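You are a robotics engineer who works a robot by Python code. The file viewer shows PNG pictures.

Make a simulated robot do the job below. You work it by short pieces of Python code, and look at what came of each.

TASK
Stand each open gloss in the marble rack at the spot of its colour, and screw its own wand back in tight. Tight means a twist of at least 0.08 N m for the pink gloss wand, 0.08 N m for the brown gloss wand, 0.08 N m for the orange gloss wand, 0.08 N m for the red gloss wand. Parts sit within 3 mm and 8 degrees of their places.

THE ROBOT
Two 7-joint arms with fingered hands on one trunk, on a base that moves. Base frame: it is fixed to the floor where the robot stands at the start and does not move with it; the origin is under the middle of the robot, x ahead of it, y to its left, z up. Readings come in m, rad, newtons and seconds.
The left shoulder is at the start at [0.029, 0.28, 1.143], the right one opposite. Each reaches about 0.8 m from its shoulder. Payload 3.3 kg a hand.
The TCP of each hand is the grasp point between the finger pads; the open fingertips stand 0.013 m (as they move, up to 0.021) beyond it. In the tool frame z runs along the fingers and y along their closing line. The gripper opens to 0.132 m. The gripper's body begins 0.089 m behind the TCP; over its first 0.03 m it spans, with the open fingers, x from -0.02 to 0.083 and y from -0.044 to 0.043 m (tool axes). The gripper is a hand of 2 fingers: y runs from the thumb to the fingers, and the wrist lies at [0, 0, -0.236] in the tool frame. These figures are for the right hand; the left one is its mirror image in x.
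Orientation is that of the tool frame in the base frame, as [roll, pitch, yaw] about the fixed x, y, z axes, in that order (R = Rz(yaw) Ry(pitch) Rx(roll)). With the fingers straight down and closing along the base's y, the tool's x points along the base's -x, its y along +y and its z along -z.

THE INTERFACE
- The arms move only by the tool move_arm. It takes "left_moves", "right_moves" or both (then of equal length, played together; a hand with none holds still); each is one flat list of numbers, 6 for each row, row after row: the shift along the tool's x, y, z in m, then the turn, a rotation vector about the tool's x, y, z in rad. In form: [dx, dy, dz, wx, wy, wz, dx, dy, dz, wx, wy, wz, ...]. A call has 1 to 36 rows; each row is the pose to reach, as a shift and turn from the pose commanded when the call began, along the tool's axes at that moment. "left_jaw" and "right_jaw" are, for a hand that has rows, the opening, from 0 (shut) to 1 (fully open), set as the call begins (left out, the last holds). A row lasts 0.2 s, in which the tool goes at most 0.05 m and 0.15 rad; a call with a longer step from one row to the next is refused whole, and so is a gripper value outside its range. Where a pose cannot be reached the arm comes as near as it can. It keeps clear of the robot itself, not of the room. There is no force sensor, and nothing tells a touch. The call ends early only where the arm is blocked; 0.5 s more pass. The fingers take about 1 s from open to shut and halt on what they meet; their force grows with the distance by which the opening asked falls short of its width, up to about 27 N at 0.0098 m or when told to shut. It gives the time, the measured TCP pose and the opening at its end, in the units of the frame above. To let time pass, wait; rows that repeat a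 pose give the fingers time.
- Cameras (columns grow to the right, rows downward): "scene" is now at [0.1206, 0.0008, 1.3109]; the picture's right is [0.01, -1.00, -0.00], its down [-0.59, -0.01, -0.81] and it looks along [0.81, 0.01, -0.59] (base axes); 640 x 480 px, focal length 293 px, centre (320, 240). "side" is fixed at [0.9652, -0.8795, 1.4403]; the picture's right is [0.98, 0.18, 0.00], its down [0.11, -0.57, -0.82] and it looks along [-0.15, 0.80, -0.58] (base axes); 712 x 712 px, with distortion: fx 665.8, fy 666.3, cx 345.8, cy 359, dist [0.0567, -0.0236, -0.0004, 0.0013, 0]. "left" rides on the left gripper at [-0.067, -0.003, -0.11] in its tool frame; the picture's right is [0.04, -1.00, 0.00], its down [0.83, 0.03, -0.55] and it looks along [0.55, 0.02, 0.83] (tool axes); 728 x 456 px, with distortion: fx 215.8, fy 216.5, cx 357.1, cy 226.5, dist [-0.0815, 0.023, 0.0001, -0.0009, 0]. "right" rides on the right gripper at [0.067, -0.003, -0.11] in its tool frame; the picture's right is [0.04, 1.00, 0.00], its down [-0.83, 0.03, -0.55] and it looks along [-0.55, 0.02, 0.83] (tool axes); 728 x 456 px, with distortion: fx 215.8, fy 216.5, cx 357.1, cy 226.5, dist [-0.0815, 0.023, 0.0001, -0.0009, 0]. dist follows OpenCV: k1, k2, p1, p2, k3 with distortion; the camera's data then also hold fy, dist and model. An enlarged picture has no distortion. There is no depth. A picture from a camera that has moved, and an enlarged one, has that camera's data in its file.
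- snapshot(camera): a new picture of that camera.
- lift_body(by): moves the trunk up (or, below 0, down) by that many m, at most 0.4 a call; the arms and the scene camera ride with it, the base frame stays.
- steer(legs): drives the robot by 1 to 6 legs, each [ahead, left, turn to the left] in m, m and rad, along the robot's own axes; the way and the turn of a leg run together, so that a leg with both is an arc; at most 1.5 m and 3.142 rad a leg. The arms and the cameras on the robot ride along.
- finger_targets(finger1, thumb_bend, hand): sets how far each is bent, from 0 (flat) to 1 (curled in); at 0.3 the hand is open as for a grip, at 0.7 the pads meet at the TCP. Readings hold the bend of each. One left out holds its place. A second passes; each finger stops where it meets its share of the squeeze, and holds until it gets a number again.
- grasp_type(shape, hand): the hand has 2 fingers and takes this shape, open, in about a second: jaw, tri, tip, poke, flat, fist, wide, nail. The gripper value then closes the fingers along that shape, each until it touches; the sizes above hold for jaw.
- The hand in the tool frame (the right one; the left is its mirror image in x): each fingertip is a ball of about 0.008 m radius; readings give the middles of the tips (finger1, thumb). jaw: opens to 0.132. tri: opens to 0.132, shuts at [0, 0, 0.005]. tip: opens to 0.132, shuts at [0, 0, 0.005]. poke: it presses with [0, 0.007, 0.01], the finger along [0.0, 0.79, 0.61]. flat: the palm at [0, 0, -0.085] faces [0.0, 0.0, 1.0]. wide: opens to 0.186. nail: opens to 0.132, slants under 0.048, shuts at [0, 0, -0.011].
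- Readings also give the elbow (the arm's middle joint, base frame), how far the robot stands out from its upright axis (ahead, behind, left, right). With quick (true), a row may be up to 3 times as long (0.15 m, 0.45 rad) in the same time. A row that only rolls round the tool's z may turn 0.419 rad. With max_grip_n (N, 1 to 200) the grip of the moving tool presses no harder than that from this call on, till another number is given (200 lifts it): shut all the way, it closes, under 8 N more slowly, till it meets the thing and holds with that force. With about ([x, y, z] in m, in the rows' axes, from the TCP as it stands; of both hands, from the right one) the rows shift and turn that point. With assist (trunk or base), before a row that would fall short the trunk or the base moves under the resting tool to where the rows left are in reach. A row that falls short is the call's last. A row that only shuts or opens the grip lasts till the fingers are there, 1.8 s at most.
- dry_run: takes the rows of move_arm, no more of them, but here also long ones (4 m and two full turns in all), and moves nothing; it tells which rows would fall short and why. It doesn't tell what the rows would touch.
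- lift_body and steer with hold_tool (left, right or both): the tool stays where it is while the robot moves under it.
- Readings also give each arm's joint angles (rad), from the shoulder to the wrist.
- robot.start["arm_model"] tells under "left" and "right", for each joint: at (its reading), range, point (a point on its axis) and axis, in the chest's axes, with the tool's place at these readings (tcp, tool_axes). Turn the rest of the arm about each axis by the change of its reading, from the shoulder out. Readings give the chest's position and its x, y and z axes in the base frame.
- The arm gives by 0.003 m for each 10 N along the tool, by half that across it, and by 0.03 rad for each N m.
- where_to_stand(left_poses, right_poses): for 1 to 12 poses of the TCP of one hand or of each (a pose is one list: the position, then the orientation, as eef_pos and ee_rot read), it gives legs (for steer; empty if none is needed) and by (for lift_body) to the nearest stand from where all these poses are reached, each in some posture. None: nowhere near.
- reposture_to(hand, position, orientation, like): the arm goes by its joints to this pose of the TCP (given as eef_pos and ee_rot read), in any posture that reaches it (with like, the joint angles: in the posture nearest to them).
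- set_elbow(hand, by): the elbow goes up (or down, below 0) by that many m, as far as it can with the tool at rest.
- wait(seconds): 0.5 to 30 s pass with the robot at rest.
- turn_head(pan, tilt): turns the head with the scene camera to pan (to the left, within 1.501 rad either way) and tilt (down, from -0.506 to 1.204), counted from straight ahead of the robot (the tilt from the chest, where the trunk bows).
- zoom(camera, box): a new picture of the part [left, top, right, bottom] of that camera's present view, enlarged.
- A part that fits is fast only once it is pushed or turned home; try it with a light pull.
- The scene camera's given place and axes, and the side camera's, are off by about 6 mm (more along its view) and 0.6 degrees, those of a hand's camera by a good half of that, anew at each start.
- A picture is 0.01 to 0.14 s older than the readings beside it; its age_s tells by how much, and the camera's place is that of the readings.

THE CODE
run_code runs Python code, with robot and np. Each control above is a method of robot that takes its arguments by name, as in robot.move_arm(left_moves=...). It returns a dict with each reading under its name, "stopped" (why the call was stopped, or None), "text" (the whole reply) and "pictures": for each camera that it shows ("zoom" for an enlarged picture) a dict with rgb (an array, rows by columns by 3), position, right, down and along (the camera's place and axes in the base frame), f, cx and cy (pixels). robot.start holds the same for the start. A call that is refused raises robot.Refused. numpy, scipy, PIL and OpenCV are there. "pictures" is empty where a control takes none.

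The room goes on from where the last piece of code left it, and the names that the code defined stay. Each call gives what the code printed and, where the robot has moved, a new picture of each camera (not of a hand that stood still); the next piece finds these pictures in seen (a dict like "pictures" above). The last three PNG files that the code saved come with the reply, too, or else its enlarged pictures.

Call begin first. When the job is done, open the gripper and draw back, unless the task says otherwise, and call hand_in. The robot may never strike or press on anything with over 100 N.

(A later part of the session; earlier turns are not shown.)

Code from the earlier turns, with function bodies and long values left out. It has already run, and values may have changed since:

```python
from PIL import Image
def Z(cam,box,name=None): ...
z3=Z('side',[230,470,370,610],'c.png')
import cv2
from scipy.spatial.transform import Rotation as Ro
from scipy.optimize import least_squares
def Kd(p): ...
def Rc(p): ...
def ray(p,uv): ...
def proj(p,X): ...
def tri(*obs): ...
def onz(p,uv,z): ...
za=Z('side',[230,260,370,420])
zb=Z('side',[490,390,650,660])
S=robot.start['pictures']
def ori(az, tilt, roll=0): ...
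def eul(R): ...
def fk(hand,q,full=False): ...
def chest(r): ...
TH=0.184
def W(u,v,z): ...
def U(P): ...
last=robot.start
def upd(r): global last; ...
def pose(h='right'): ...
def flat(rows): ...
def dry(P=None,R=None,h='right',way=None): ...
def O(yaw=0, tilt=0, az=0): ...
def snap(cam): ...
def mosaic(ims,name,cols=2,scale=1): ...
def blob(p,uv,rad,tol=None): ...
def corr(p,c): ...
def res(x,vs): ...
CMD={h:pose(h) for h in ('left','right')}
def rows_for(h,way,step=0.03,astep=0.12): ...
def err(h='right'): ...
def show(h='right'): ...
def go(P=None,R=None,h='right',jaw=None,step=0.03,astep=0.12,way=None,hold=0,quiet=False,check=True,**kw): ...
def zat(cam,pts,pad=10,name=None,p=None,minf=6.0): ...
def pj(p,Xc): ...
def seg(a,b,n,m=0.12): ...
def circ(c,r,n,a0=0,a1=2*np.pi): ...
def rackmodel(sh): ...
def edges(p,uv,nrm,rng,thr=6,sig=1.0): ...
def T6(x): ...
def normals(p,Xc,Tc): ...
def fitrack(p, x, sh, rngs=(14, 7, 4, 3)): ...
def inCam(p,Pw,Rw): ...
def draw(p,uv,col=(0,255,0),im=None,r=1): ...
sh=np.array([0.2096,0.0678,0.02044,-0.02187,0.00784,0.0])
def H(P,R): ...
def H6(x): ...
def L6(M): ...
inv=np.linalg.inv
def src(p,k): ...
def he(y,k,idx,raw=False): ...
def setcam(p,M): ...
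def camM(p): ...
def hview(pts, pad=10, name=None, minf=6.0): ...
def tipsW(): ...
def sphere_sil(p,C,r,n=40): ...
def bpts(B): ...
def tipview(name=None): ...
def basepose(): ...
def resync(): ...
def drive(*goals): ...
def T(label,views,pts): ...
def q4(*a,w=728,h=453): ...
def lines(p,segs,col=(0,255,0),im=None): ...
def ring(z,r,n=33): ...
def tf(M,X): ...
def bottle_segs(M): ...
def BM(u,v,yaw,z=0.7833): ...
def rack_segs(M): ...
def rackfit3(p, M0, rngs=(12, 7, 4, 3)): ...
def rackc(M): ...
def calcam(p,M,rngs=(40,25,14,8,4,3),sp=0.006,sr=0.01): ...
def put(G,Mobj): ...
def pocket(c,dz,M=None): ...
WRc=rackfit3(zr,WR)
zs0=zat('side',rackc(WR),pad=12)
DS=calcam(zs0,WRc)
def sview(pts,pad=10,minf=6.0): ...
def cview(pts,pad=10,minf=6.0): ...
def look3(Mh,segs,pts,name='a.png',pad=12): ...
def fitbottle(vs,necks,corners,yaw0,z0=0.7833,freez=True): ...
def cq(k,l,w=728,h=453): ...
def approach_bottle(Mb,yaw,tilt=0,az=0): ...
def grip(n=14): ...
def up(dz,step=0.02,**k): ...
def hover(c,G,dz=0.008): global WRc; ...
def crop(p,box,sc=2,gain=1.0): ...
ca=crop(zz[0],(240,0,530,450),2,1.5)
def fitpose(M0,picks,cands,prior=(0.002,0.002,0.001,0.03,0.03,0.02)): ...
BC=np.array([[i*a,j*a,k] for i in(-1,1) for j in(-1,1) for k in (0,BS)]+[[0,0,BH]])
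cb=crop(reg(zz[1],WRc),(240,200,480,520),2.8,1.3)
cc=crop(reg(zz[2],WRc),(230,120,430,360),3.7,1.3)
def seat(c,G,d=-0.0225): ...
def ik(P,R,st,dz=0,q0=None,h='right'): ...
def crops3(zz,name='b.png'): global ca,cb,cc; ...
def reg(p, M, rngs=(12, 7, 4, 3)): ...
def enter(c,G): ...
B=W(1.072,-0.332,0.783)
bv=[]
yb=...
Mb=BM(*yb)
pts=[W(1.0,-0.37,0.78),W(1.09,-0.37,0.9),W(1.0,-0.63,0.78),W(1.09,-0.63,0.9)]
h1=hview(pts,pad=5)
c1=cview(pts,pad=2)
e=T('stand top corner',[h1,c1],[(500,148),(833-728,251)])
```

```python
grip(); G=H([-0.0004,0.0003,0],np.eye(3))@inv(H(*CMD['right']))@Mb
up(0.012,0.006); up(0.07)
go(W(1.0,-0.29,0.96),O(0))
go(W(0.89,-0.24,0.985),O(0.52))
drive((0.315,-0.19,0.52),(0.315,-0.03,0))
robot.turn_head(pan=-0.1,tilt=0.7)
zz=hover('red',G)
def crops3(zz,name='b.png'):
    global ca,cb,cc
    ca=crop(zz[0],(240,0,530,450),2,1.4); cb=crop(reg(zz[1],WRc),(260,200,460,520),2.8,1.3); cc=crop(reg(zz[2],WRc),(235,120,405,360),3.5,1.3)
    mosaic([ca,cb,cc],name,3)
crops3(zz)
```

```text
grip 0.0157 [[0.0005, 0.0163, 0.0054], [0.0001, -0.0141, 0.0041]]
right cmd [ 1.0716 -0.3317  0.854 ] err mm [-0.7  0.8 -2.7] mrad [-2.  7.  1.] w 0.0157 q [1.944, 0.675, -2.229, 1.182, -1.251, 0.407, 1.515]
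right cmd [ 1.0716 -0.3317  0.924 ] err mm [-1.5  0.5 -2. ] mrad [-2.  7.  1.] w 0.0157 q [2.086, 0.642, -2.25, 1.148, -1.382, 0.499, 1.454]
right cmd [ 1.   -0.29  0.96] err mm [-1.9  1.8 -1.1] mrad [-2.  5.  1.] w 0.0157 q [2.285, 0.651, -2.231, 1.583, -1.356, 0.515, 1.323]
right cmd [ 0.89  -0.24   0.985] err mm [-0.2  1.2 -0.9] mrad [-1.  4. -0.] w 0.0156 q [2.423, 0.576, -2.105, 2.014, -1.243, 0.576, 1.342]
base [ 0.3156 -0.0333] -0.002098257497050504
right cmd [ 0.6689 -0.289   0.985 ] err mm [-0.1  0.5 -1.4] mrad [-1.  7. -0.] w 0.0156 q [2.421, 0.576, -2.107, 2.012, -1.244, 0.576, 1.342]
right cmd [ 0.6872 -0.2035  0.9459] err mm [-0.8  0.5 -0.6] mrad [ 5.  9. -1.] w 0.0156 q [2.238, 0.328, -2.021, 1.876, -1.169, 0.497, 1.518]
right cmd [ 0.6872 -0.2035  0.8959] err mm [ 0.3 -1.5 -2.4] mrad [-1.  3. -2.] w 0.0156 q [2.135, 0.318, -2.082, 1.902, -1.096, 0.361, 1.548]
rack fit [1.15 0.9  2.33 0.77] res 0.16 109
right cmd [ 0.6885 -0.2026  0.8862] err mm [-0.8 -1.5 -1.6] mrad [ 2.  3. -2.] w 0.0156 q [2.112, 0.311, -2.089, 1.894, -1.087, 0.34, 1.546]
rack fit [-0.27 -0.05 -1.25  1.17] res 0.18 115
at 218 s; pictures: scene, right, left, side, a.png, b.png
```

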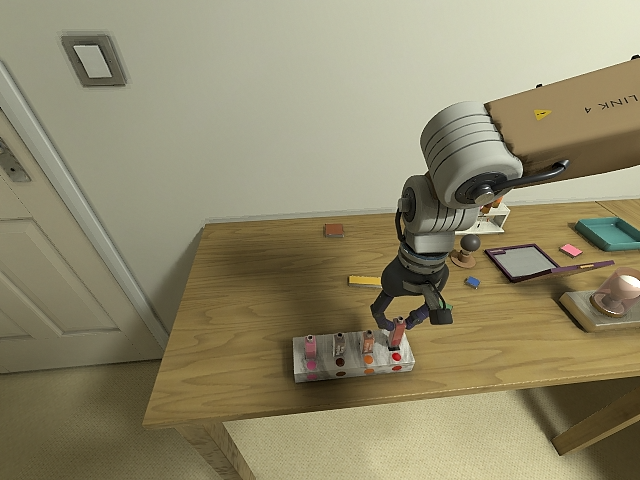

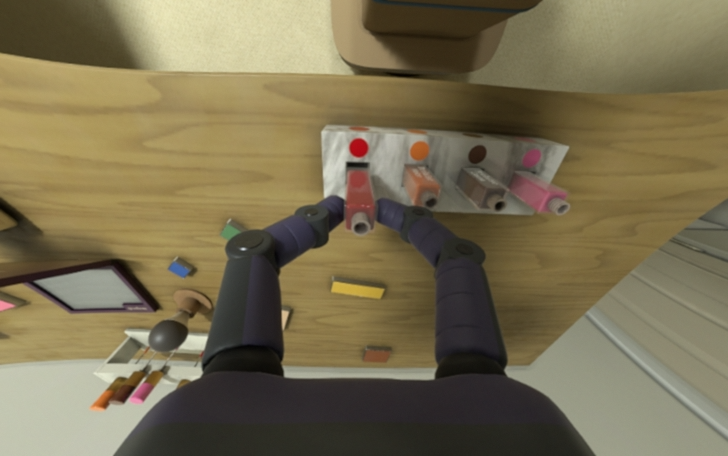

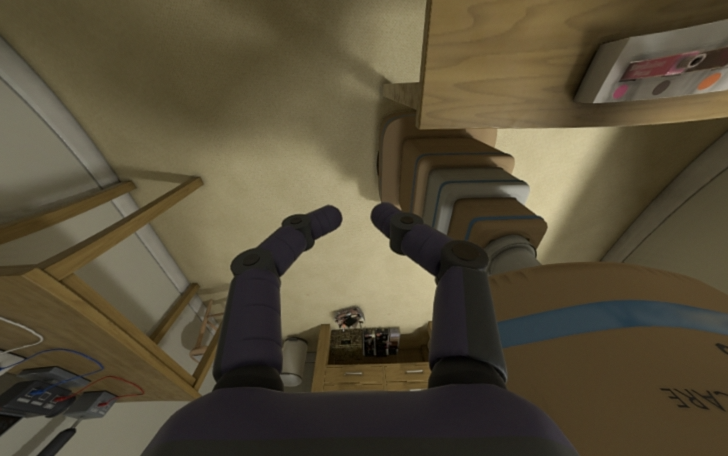

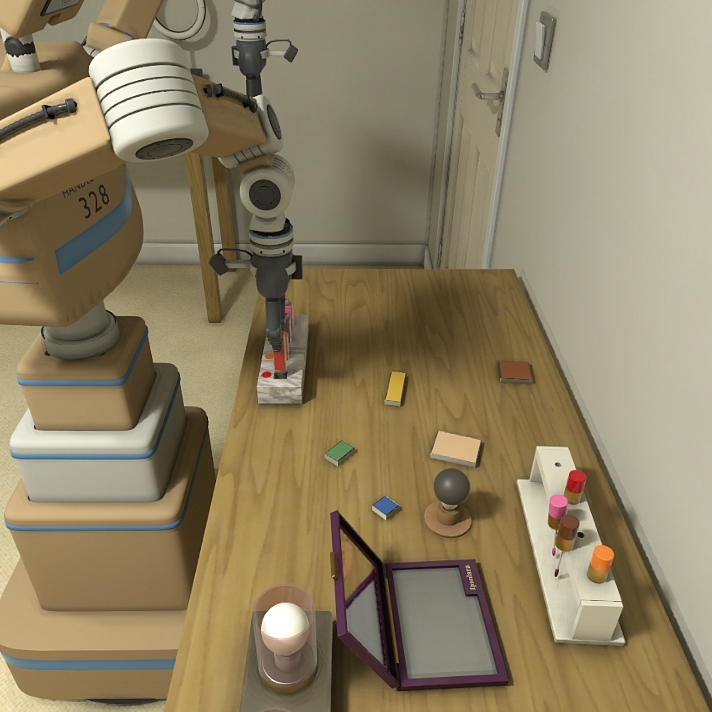

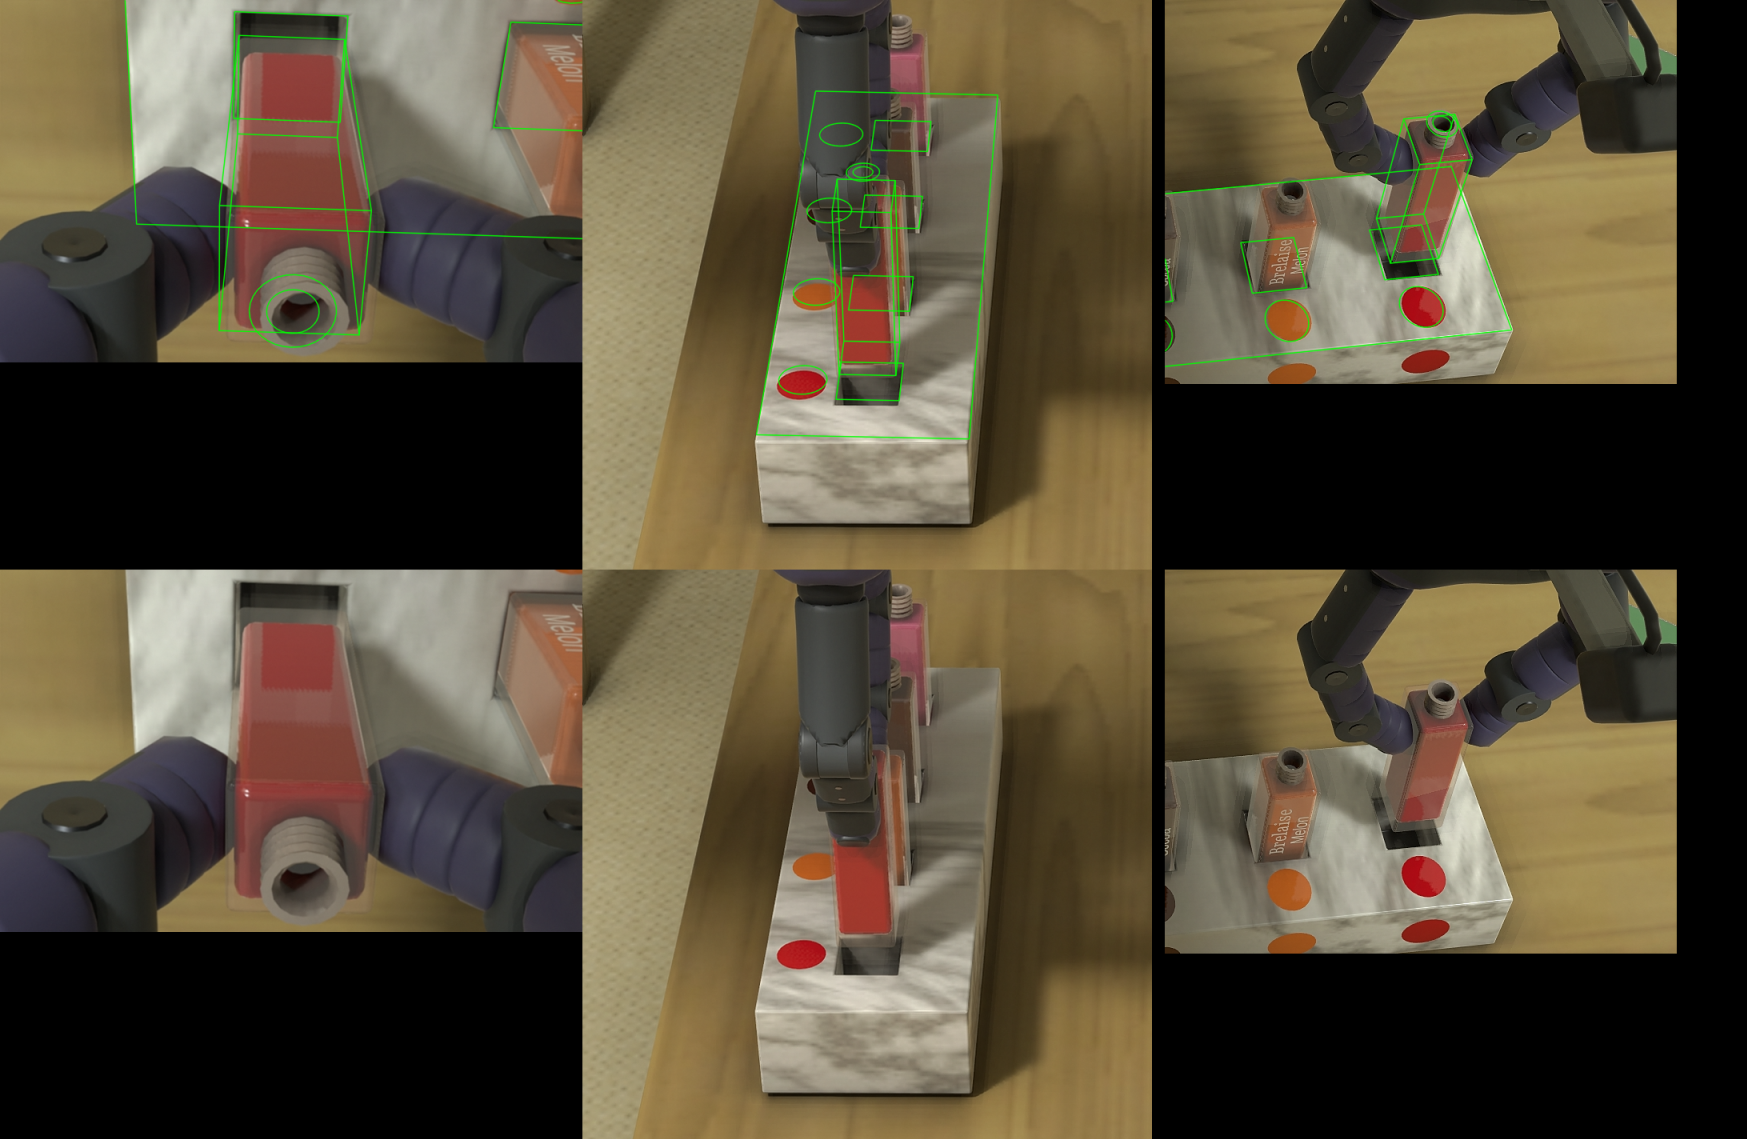

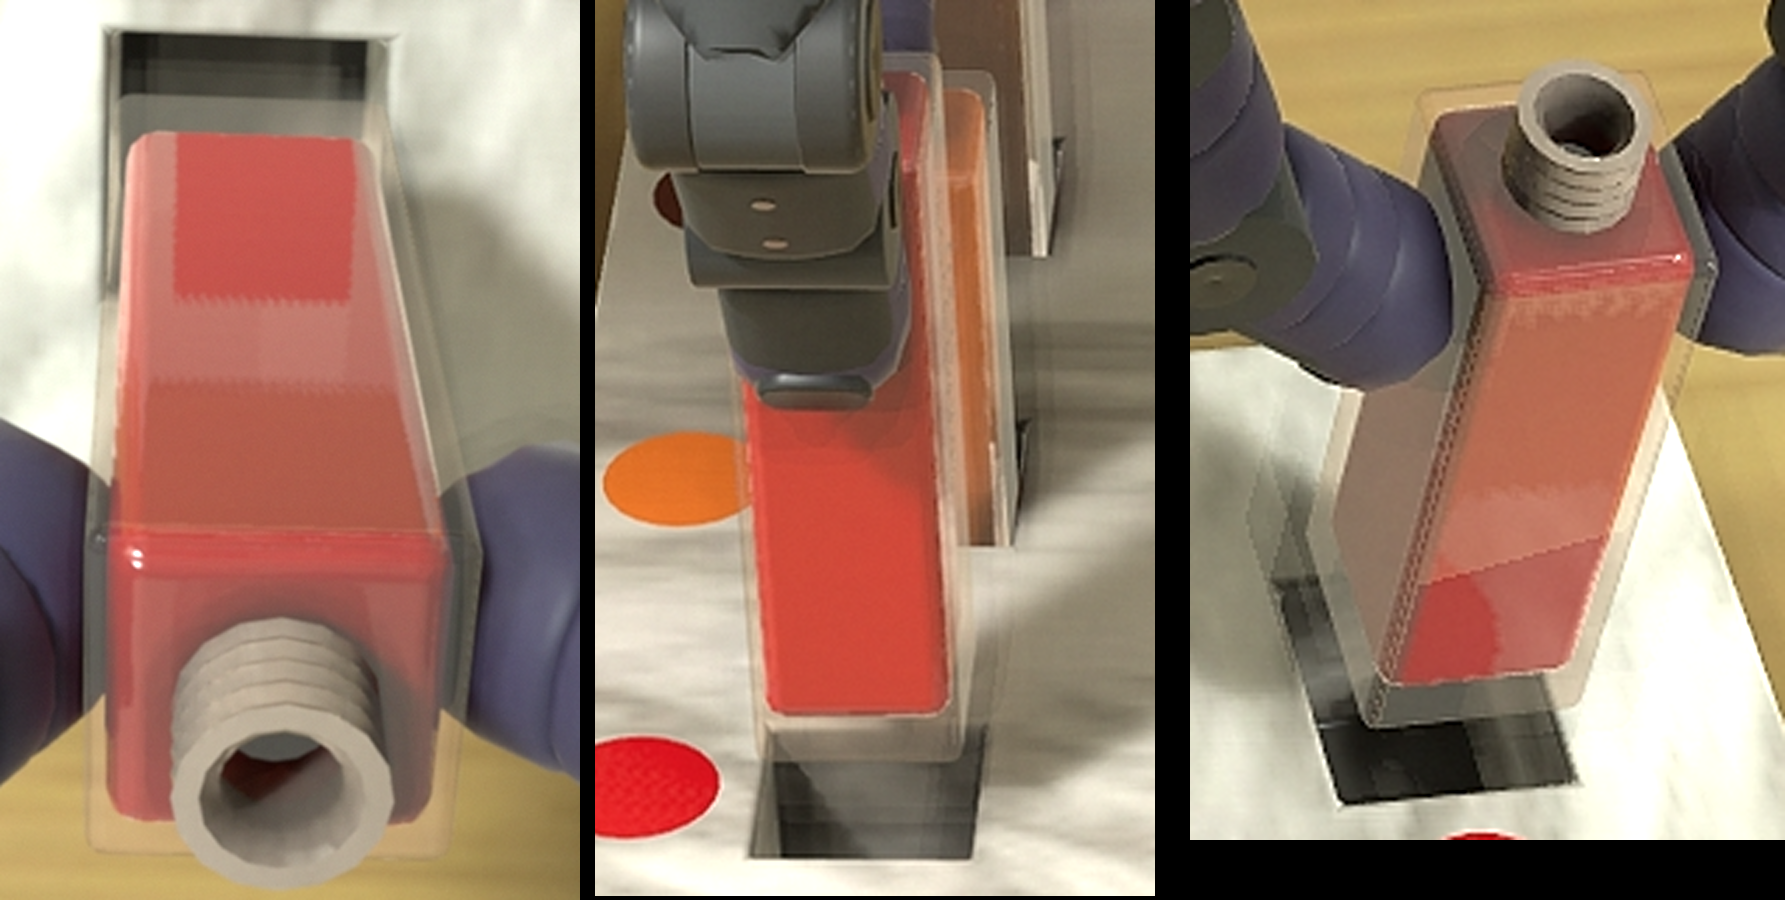

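```python
Mh=H(*CMD['right'])@G
Mh=fitpose(Mh,[(ca,[(282,796),(87,853),(451,859),(120,94),(385,102),(85,528),(483,540)]),(cb,[(759-595,761),(962-595,761)]),(cc,[(1367-1190,730),(1581-1190,705),(1583-1190,115),(1417-1190,92),(1648-1190,71)])],BC)
print(L6(inv(pocket('red',0,WRc))@Mh)*1000)
G=inv(H(*CMD['right']))@Mh
zz=enter('red',G)
```

```text
pose change mm/mrad [ -0.1   0.    1.4 -17.    2.7   0.2] rms mm 0.42
[  0.0532   0.0854  10.6309 -16.9615   2.7201  -0.919 ]
right cmd [ 0.6882 -0.2037  0.8786] err mm [-1.2 -0.4 -2.6] mrad [-2.  9. -1.] w 0.0156 q [2.091, 0.328, -2.094, 1.901, -1.073, 0.316, 1.538]
right cmd [ 0.6882 -0.2037  0.8706] err mm [ 0.1 -1.2 -1.4] mrad [-1.  9. -1.] w 0.0156 q [2.07, 0.326, -2.101, 1.897, -1.066, 0.297, 1.536]
at 221 s; pictures: scene, right, side, a.png
```

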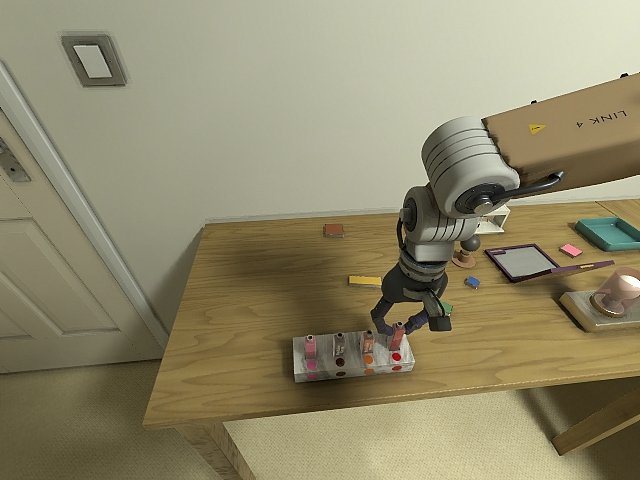

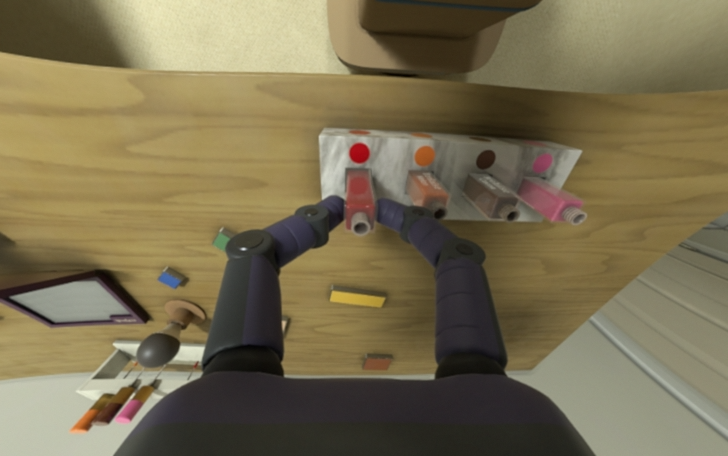

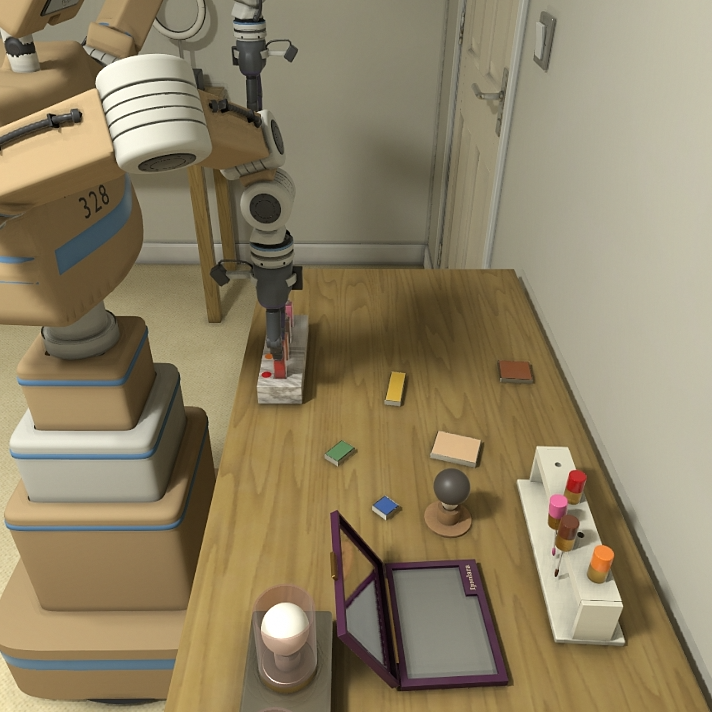

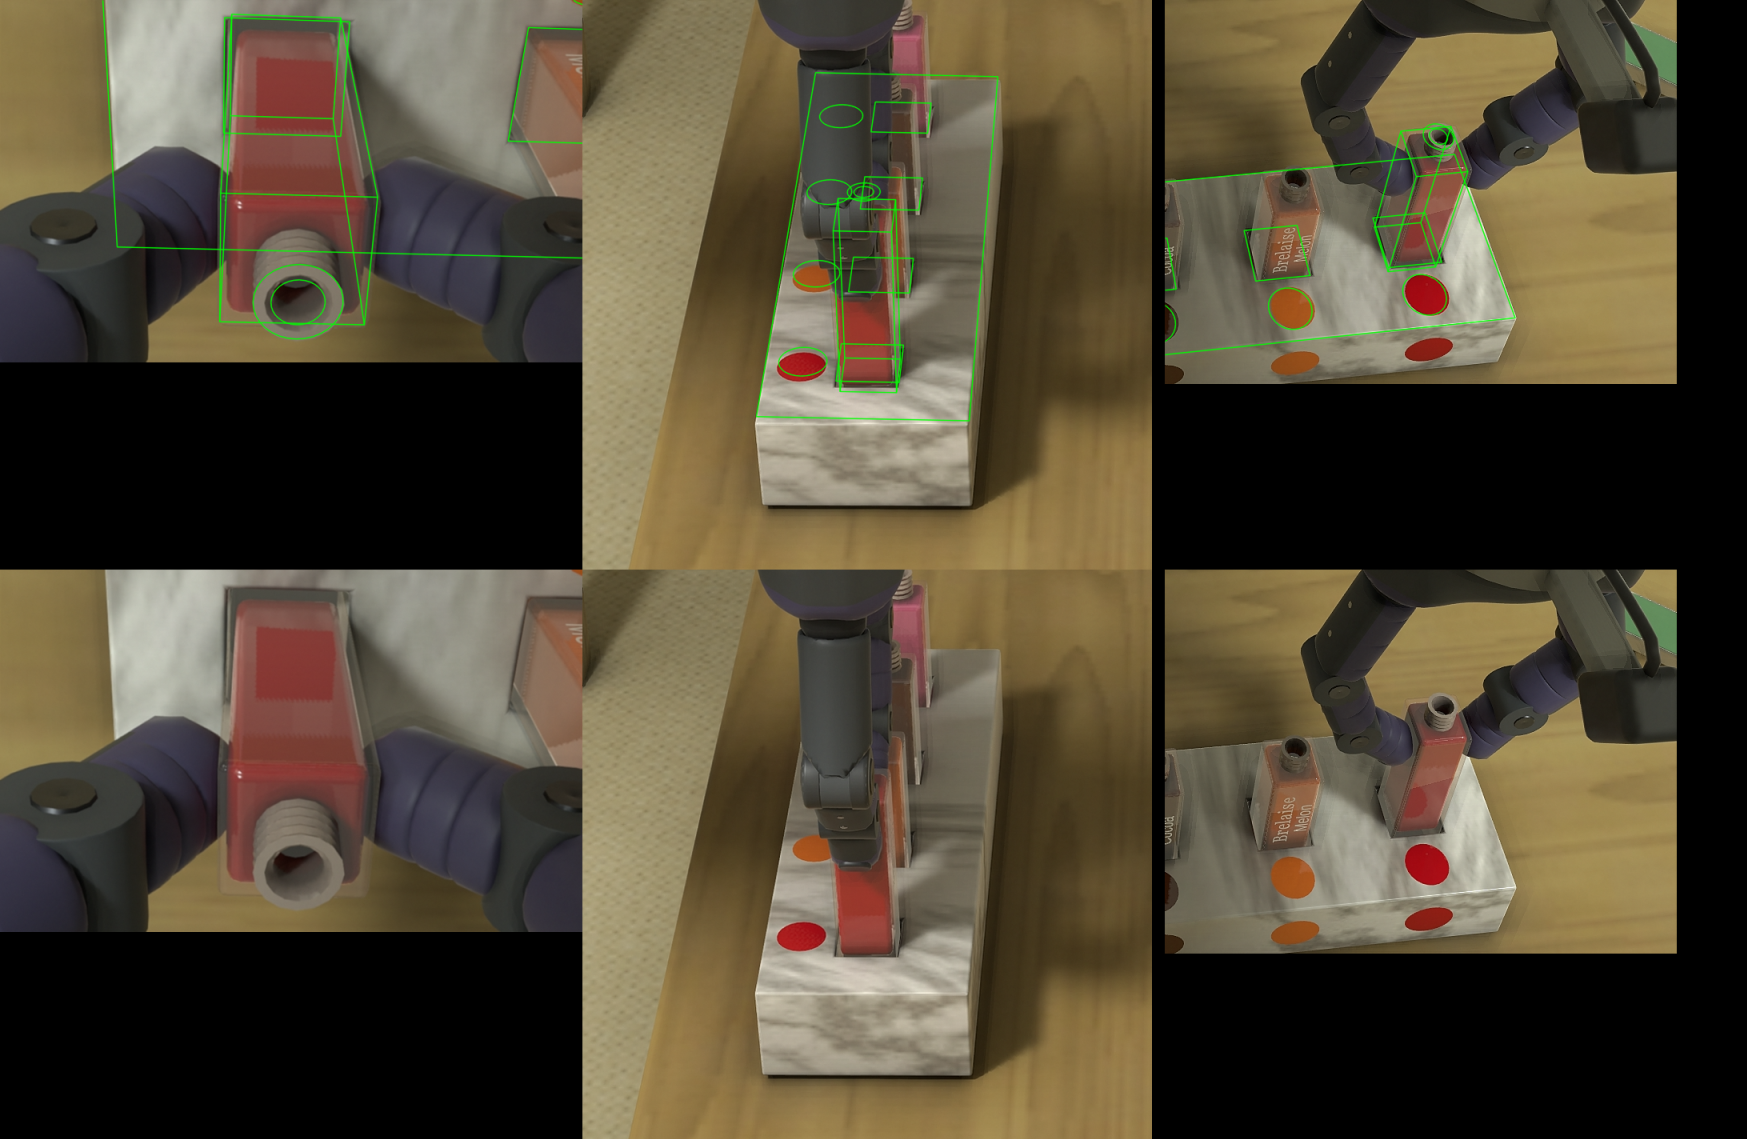

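```python
seat('red',G,-0.0222)
go(W(0.72,-0.25,0.96),O(1.57),jaw=0.14,hold=6); upd(robot.wait(seconds=1))
print(last['right_fingertips'])
def ortho(p,M,xr,yr,res=0.0002):
    # picture laid onto the plane M (x right, y down)
    xs_=np.arange(xr[0],xr[1],res); ys_=np.arange(yr[0],yr[1],res); XX,YY=np.meshgrid(xs_,ys_)
    P=tf(M,np.c_[XX.ravel(),YY.ravel(),0*XX.ravel()]); uv=pj(p,tf(inv(camM(p)),P)).reshape(*XX.shape,2).astype(np.float32)
    im=cv2.remap(p['rgb'],uv[...,0],uv[...,1],cv2.INTER_CUBIC)
    for x in np.arange(np.ceil(xr[0]/0.01)*0.01,xr[1],0.01):
        c=int(round((x-xr[0])/res)); im[::3,min(c,im.shape[1]-1)]=(0,255,0); cv2.putText(im,'%d'%round(x*1000),(c+2,12),0,0.4,(255,255,0),1)
    for y in np.arange(np.ceil(yr[0]/0.01)*0.01,yr[1],0.01):
        c=int(round((y-yr[0])/res)); im[min(c,im.shape[0]-1),::3]=(0,255,0); cv2.putText(im,'%d'%round(y*1000),(2,c-2),0,0.4,(255,255,0),1)
    return im
Mt=H(*CMD['right']); Mp=Mt@H(np.zeros(3),np.array([[0,0,1],[1,0,0],[0,1,0.]]))
pts=tf(Mp,[[-0.07,-0.07,0],[0.07,0.02,0],[0.07,-0.07,0],[-0.07,0.02,0]])
Image.fromarray(ortho(sview(pts),Mp,(-0.07,0.07),(-0.07,0.02),0.000125)).save('b.png')
```

```text
right cmd [ 0.6882 -0.2037  0.8576] err mm [-0.8  0.6 -2.2] mrad [-1.  9. -1.] w 0.0156 q [2.037, 0.321, -2.11, 1.89, -1.054, 0.264, 1.534]
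right cmd [ 0.6882 -0.2037  0.8534] err mm [-1.7 -1.7 -2.6] mrad [-1.  7. -1.] w 0.0156 q [2.028, 0.319, -2.114, 1.89, -1.051, 0.253, 1.532]
right cmd [ 0.6882 -0.2037  0.8534] err mm [ 0.1  0.6 -1.3] mrad [-0.  7. -1.] w 0.0316 q [2.028, 0.323, -2.115, 1.89, -1.051, 0.253, 1.532]
right cmd [ 0.6882 -0.2037  0.9134] err mm [-0.2 -0.4 -1.3] mrad [-0.  7. -1.] w 0.0307 q [2.176, 0.34, -2.063, 1.904, -1.107, 0.407, 1.536]
right cmd [ 0.72 -0.25  0.96] err mm [-0.5 -0.1 -2.3] mrad [ 0. 10.  1.] w 0.0179 q [2.334, 0.361, -2.22, 1.758, -1.098, 0.595, -0.257]
[[0.0006, 0.0168, 0.0048], [-0.0002, -0.0188, 0.0057]]
at 231 s; pictures: scene, right, side, a.png, b.png
```

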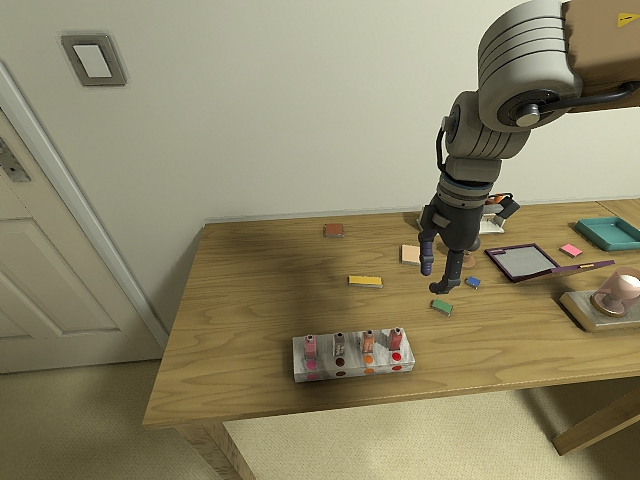

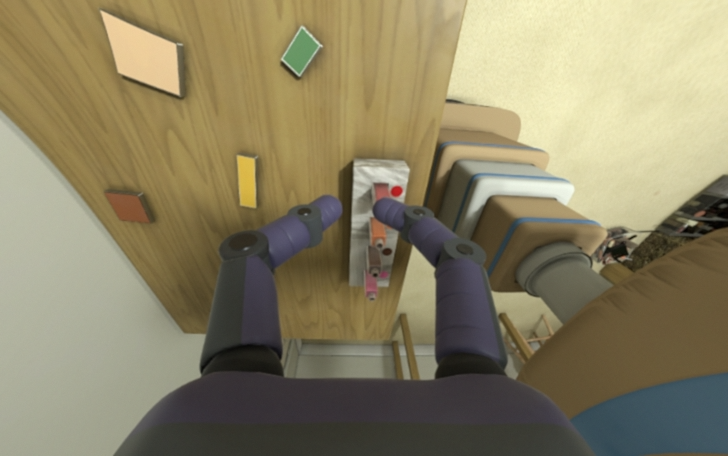

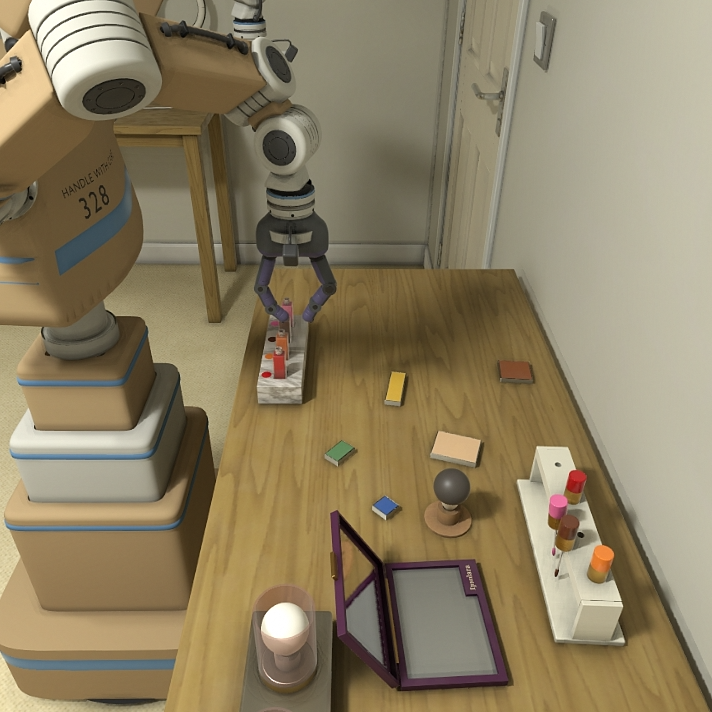

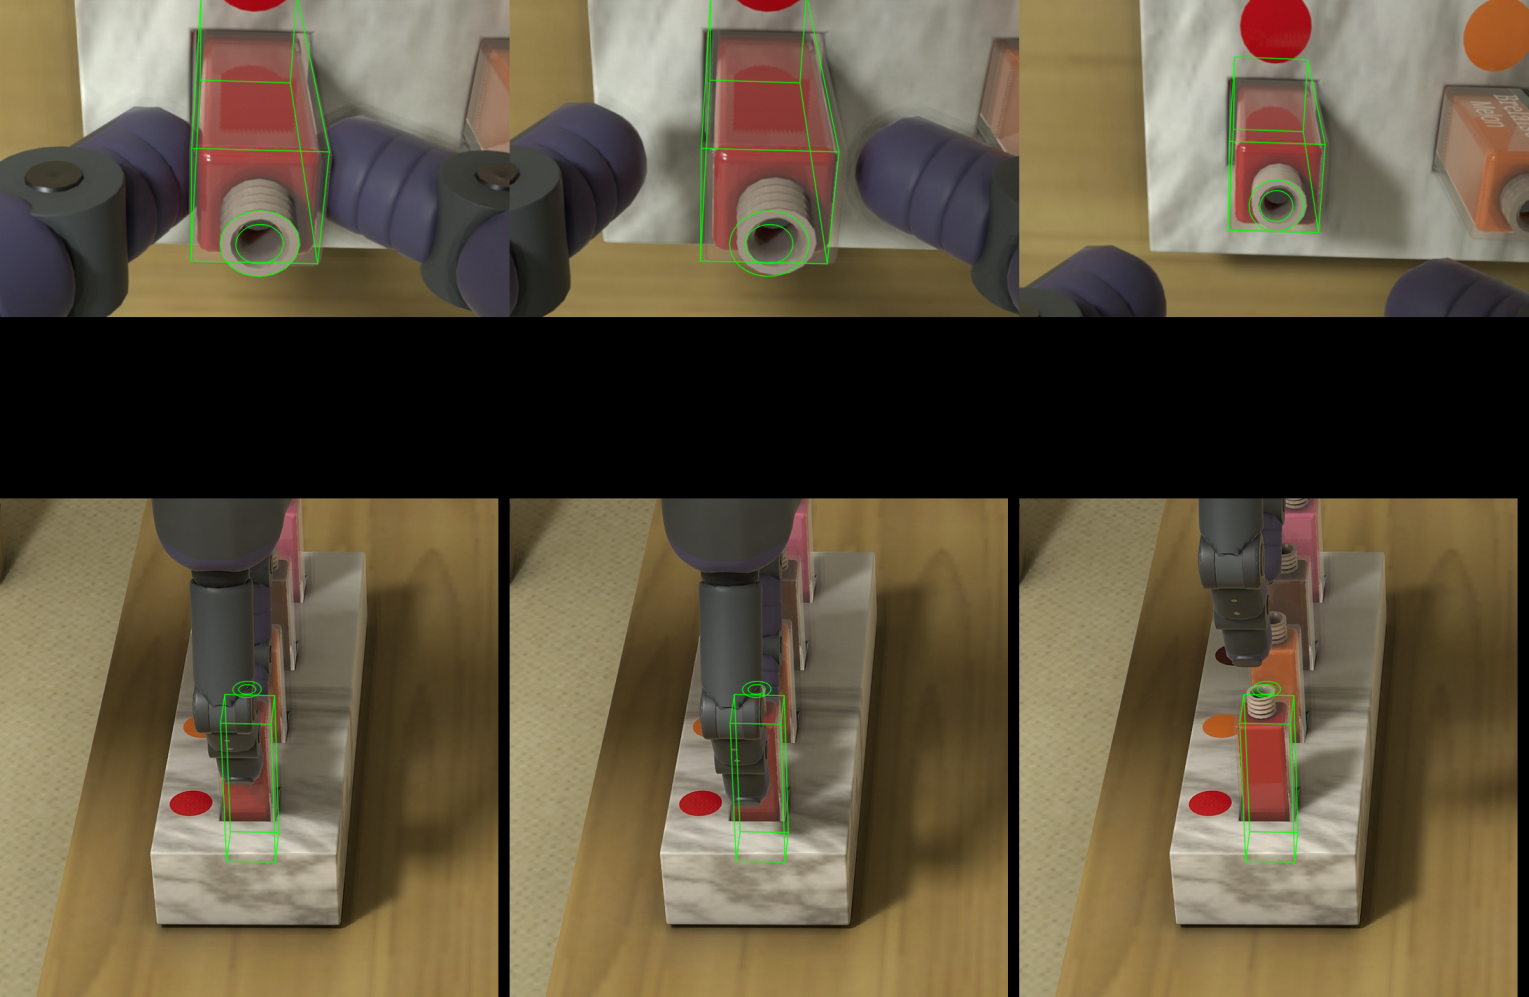

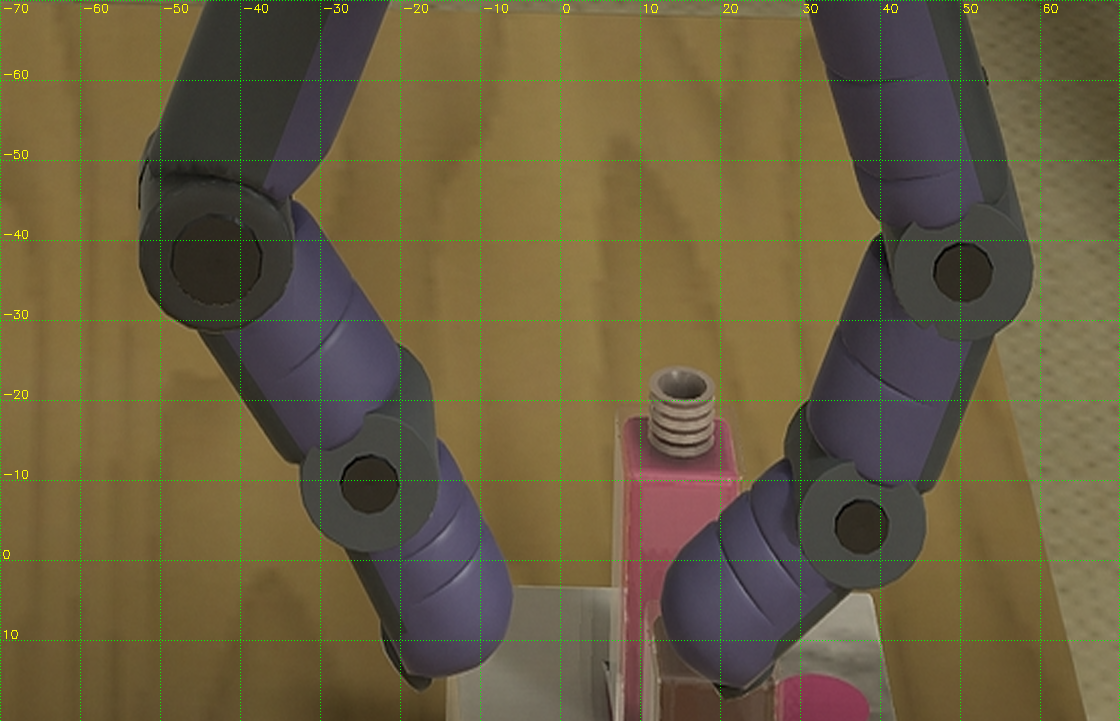

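```python
zt=sview(tipsW(),pad=30)
Image.fromarray(draw(zt,proj(zt,np.vstack([sphere_sil(zt,c,0.008) for c in tipsW()])))).save('a.png')
known=[(za,(364,78),W(0.7101,0.0446,0.8553)),(z3,(226,178),W(0.7079,-0.5066,0.8553)),(zb,(311,51),W(1.0718,-0.3317,0.8553)),(S['side'],(432,325),W(0.931,-0.1177,0.8553))]
X,Tt=rackmodel(sh); p=setcam(zs0,camM(zs0)@DS); WRs=H(W(0.6886,-0.1283,0.8168),Ro.from_euler('z',TH-0.006).as_matrix())
p=reg(p,WRs); A=inv(camM(p))@WRs; uv,n=normals(p,tf(A,X),Tt@A[:3,:3].T); e,ok=edges(p,uv,n,3,12)
def f(y):
    o=list(0.15*((pj(zs0,tf(inv(camM(zs0)@H6(y))@WRs,X))-e)*n).sum(1)[ok].clip(-3,3))
    for p,uv,P in known:
        o_,v=ray(setcam(p,camM(p)@H6(y)),uv); d=P-o_; o+=list((d-v*(d@v))*1000/0.7)
    return np.r_[o,y[:3]/0.006,y[3:]/0.01]
s=least_squares(f,L6(DS),x_scale=1e-3); print(s.x*1000,s.fun[-18:-6].reshape(4,3)*0.7)
DS_old=DS; DS=H6(s.x)
zt=sview(tipsW(),pad=30)
Image.fromarray(draw(zt,proj(zt,np.vstack([sphere_sil(zt,c,0.008) for c in tipsW()])))).save('b.png')
go(W(0.68,-0.27,0.985),O(0),jaw=0.3)
drive((0.315,-0.33,0.52),(0.457,-0.33,0.52))
robot.turn_head(pan=-0.7,tilt=0.65)
```

```text
[-0.5323  1.0484  1.862   2.3716  2.7258 -2.9426] [[ 0.0677  0.2072  0.3418]
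 [ 0.2724 -0.0987 -0.1688]
 [ 0.068   0.0333  0.0602]
 [-0.4303 -0.1168 -0.1669]]
right cmd [ 0.68  -0.27   0.985] err mm [-1.5  0.4 -1.3] mrad [-4.  2.  4.] w 0.0391 q [2.365, 0.52, -2.047, 1.951, -1.272, 0.565, 1.353]
base [ 0.4565 -0.3264] 0.5235416738544791
right cmd [ 0.8906 -0.3523  0.985 ] err mm [-0.6  0.8 -0.8] mrad [-3.  0. -1.] w 0.0392 q [2.365, 0.52, -2.047, 1.95, -1.272, 0.567, 1.351]
at 242 s; pictures: scene, right, left, side, a.png, b.png
```

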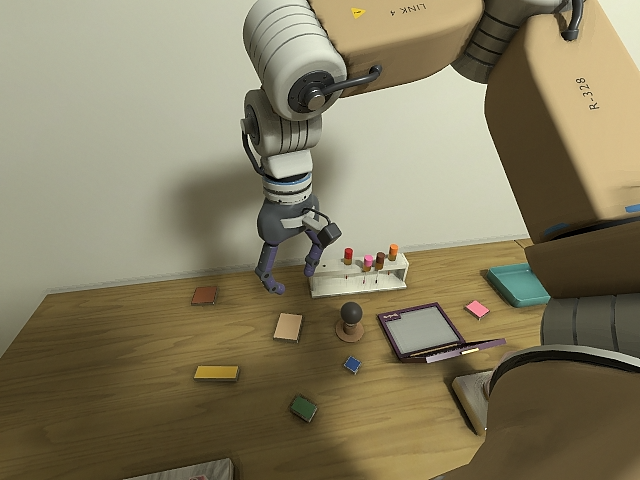

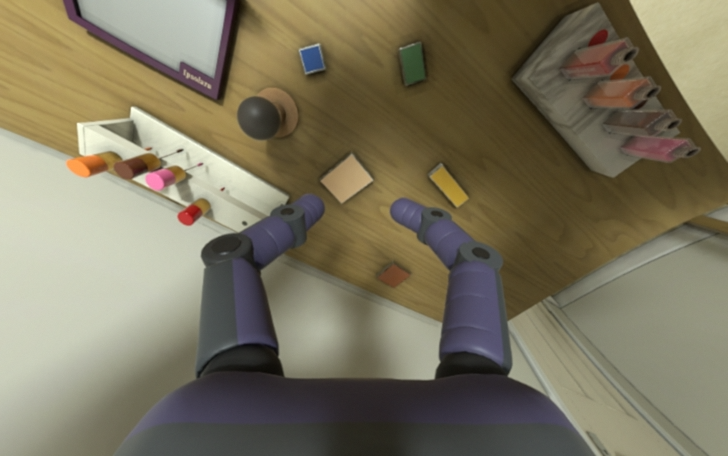

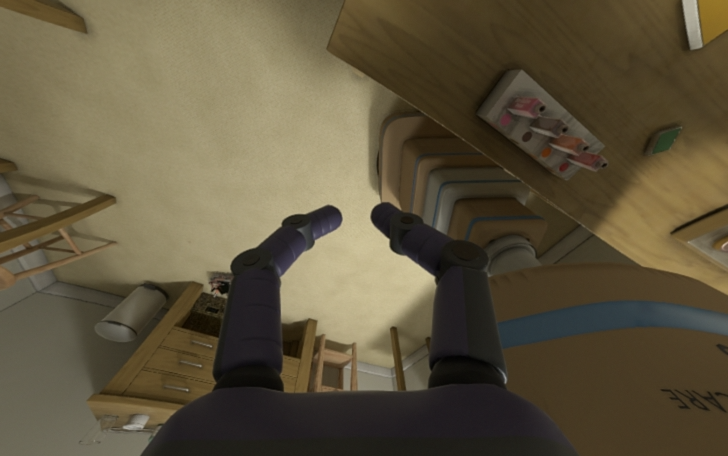

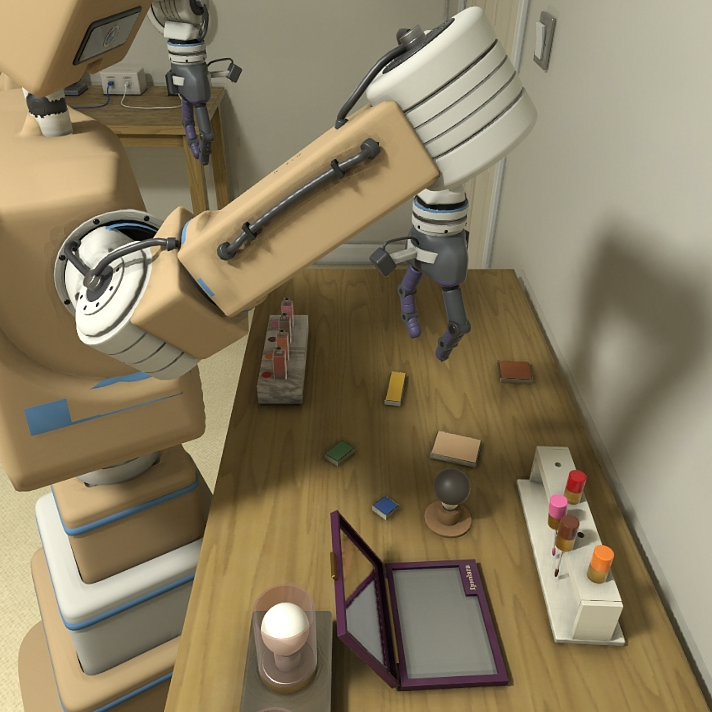

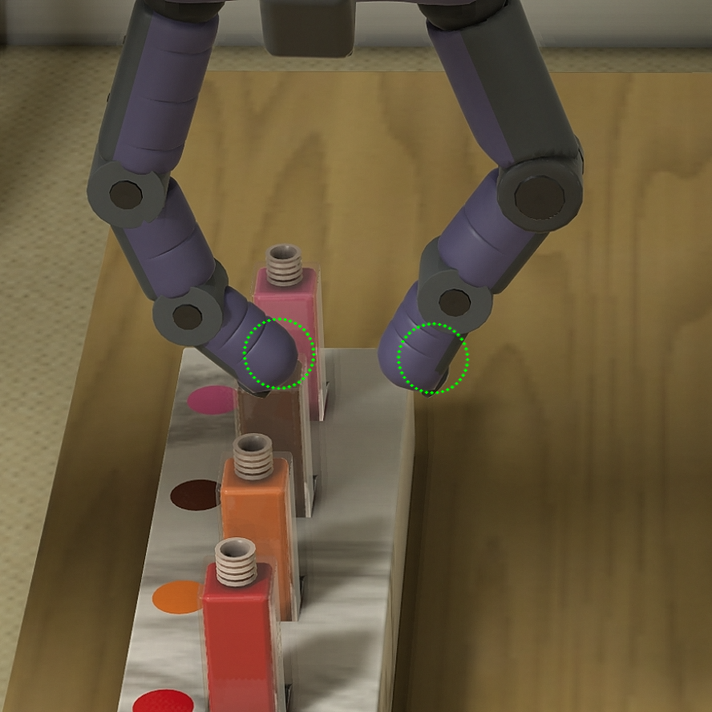

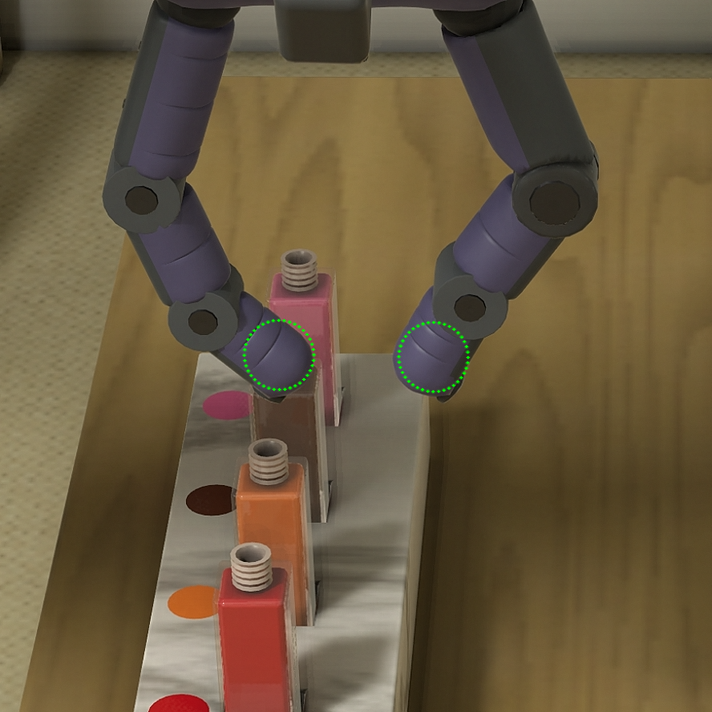

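```python
wp=[W(1.015,-0.52,0.795),W(1.035,-0.57,0.795),W(1.012,-0.515,0.89),W(1.04,-0.572,0.89)]
zs_w=sview(wp,pad=8); zc_w=cview(wp,pad=4)
wv=[]
go(W(0.97,-0.50,0.96),O(0.5))
for u,v,z_,yaw in [(0.97,-0.53,0.93,0.0),(1.0,-0.53,0.93,0.8),(1.01,-0.529,0.935,1.57),(1.024,-0.529,0.925,1.57)]:
    go(W(u,v,z_),O(yaw),hold=2); wv.append(hview(wp,pad=4))
mosaic(wv,'a.png'); mosaic([zs_w,zc_w],'b.png')
```

```text
right cmd [ 0.97 -0.5   0.96] err mm [ 1.9 -1.1 -1.8] mrad [ 5. -0.  1.] w 0.0392 q [2.517, 0.89, -2.407, 1.88, -1.34, 0.473, 0.84]
right cmd [ 0.97 -0.53  0.93] err mm [ 0.5 -0.4 -2. ] mrad [-2.  3.  2.] w 0.0392 q [2.468, 1.012, -2.4, 1.909, -1.375, 0.367, 1.276]
right cmd [ 1.   -0.53  0.93] err mm [ 0.8  0.8 -0.5] mrad [-1.  0.  2.] w 0.0392 q [2.447, 0.925, -2.484, 1.747, -1.302, 0.421, 0.379]
right cmd [ 1.01  -0.529  0.935] err mm [ 1.6  0.8 -0.6] mrad [-6.  6. -0.] w 0.0392 q [2.433, 0.892, -2.489, 1.681, -1.3, 0.45, -0.426]
right cmd [ 1.024 -0.529  0.925] err mm [ 2.1  0.6 -1. ] mrad [-1.  1.  4.] w 0.0392 q [2.384, 0.88, -2.498, 1.613, -1.267, 0.447, -0.469]
at 250 s; pictures: scene, right, side, a.png, b.png
```

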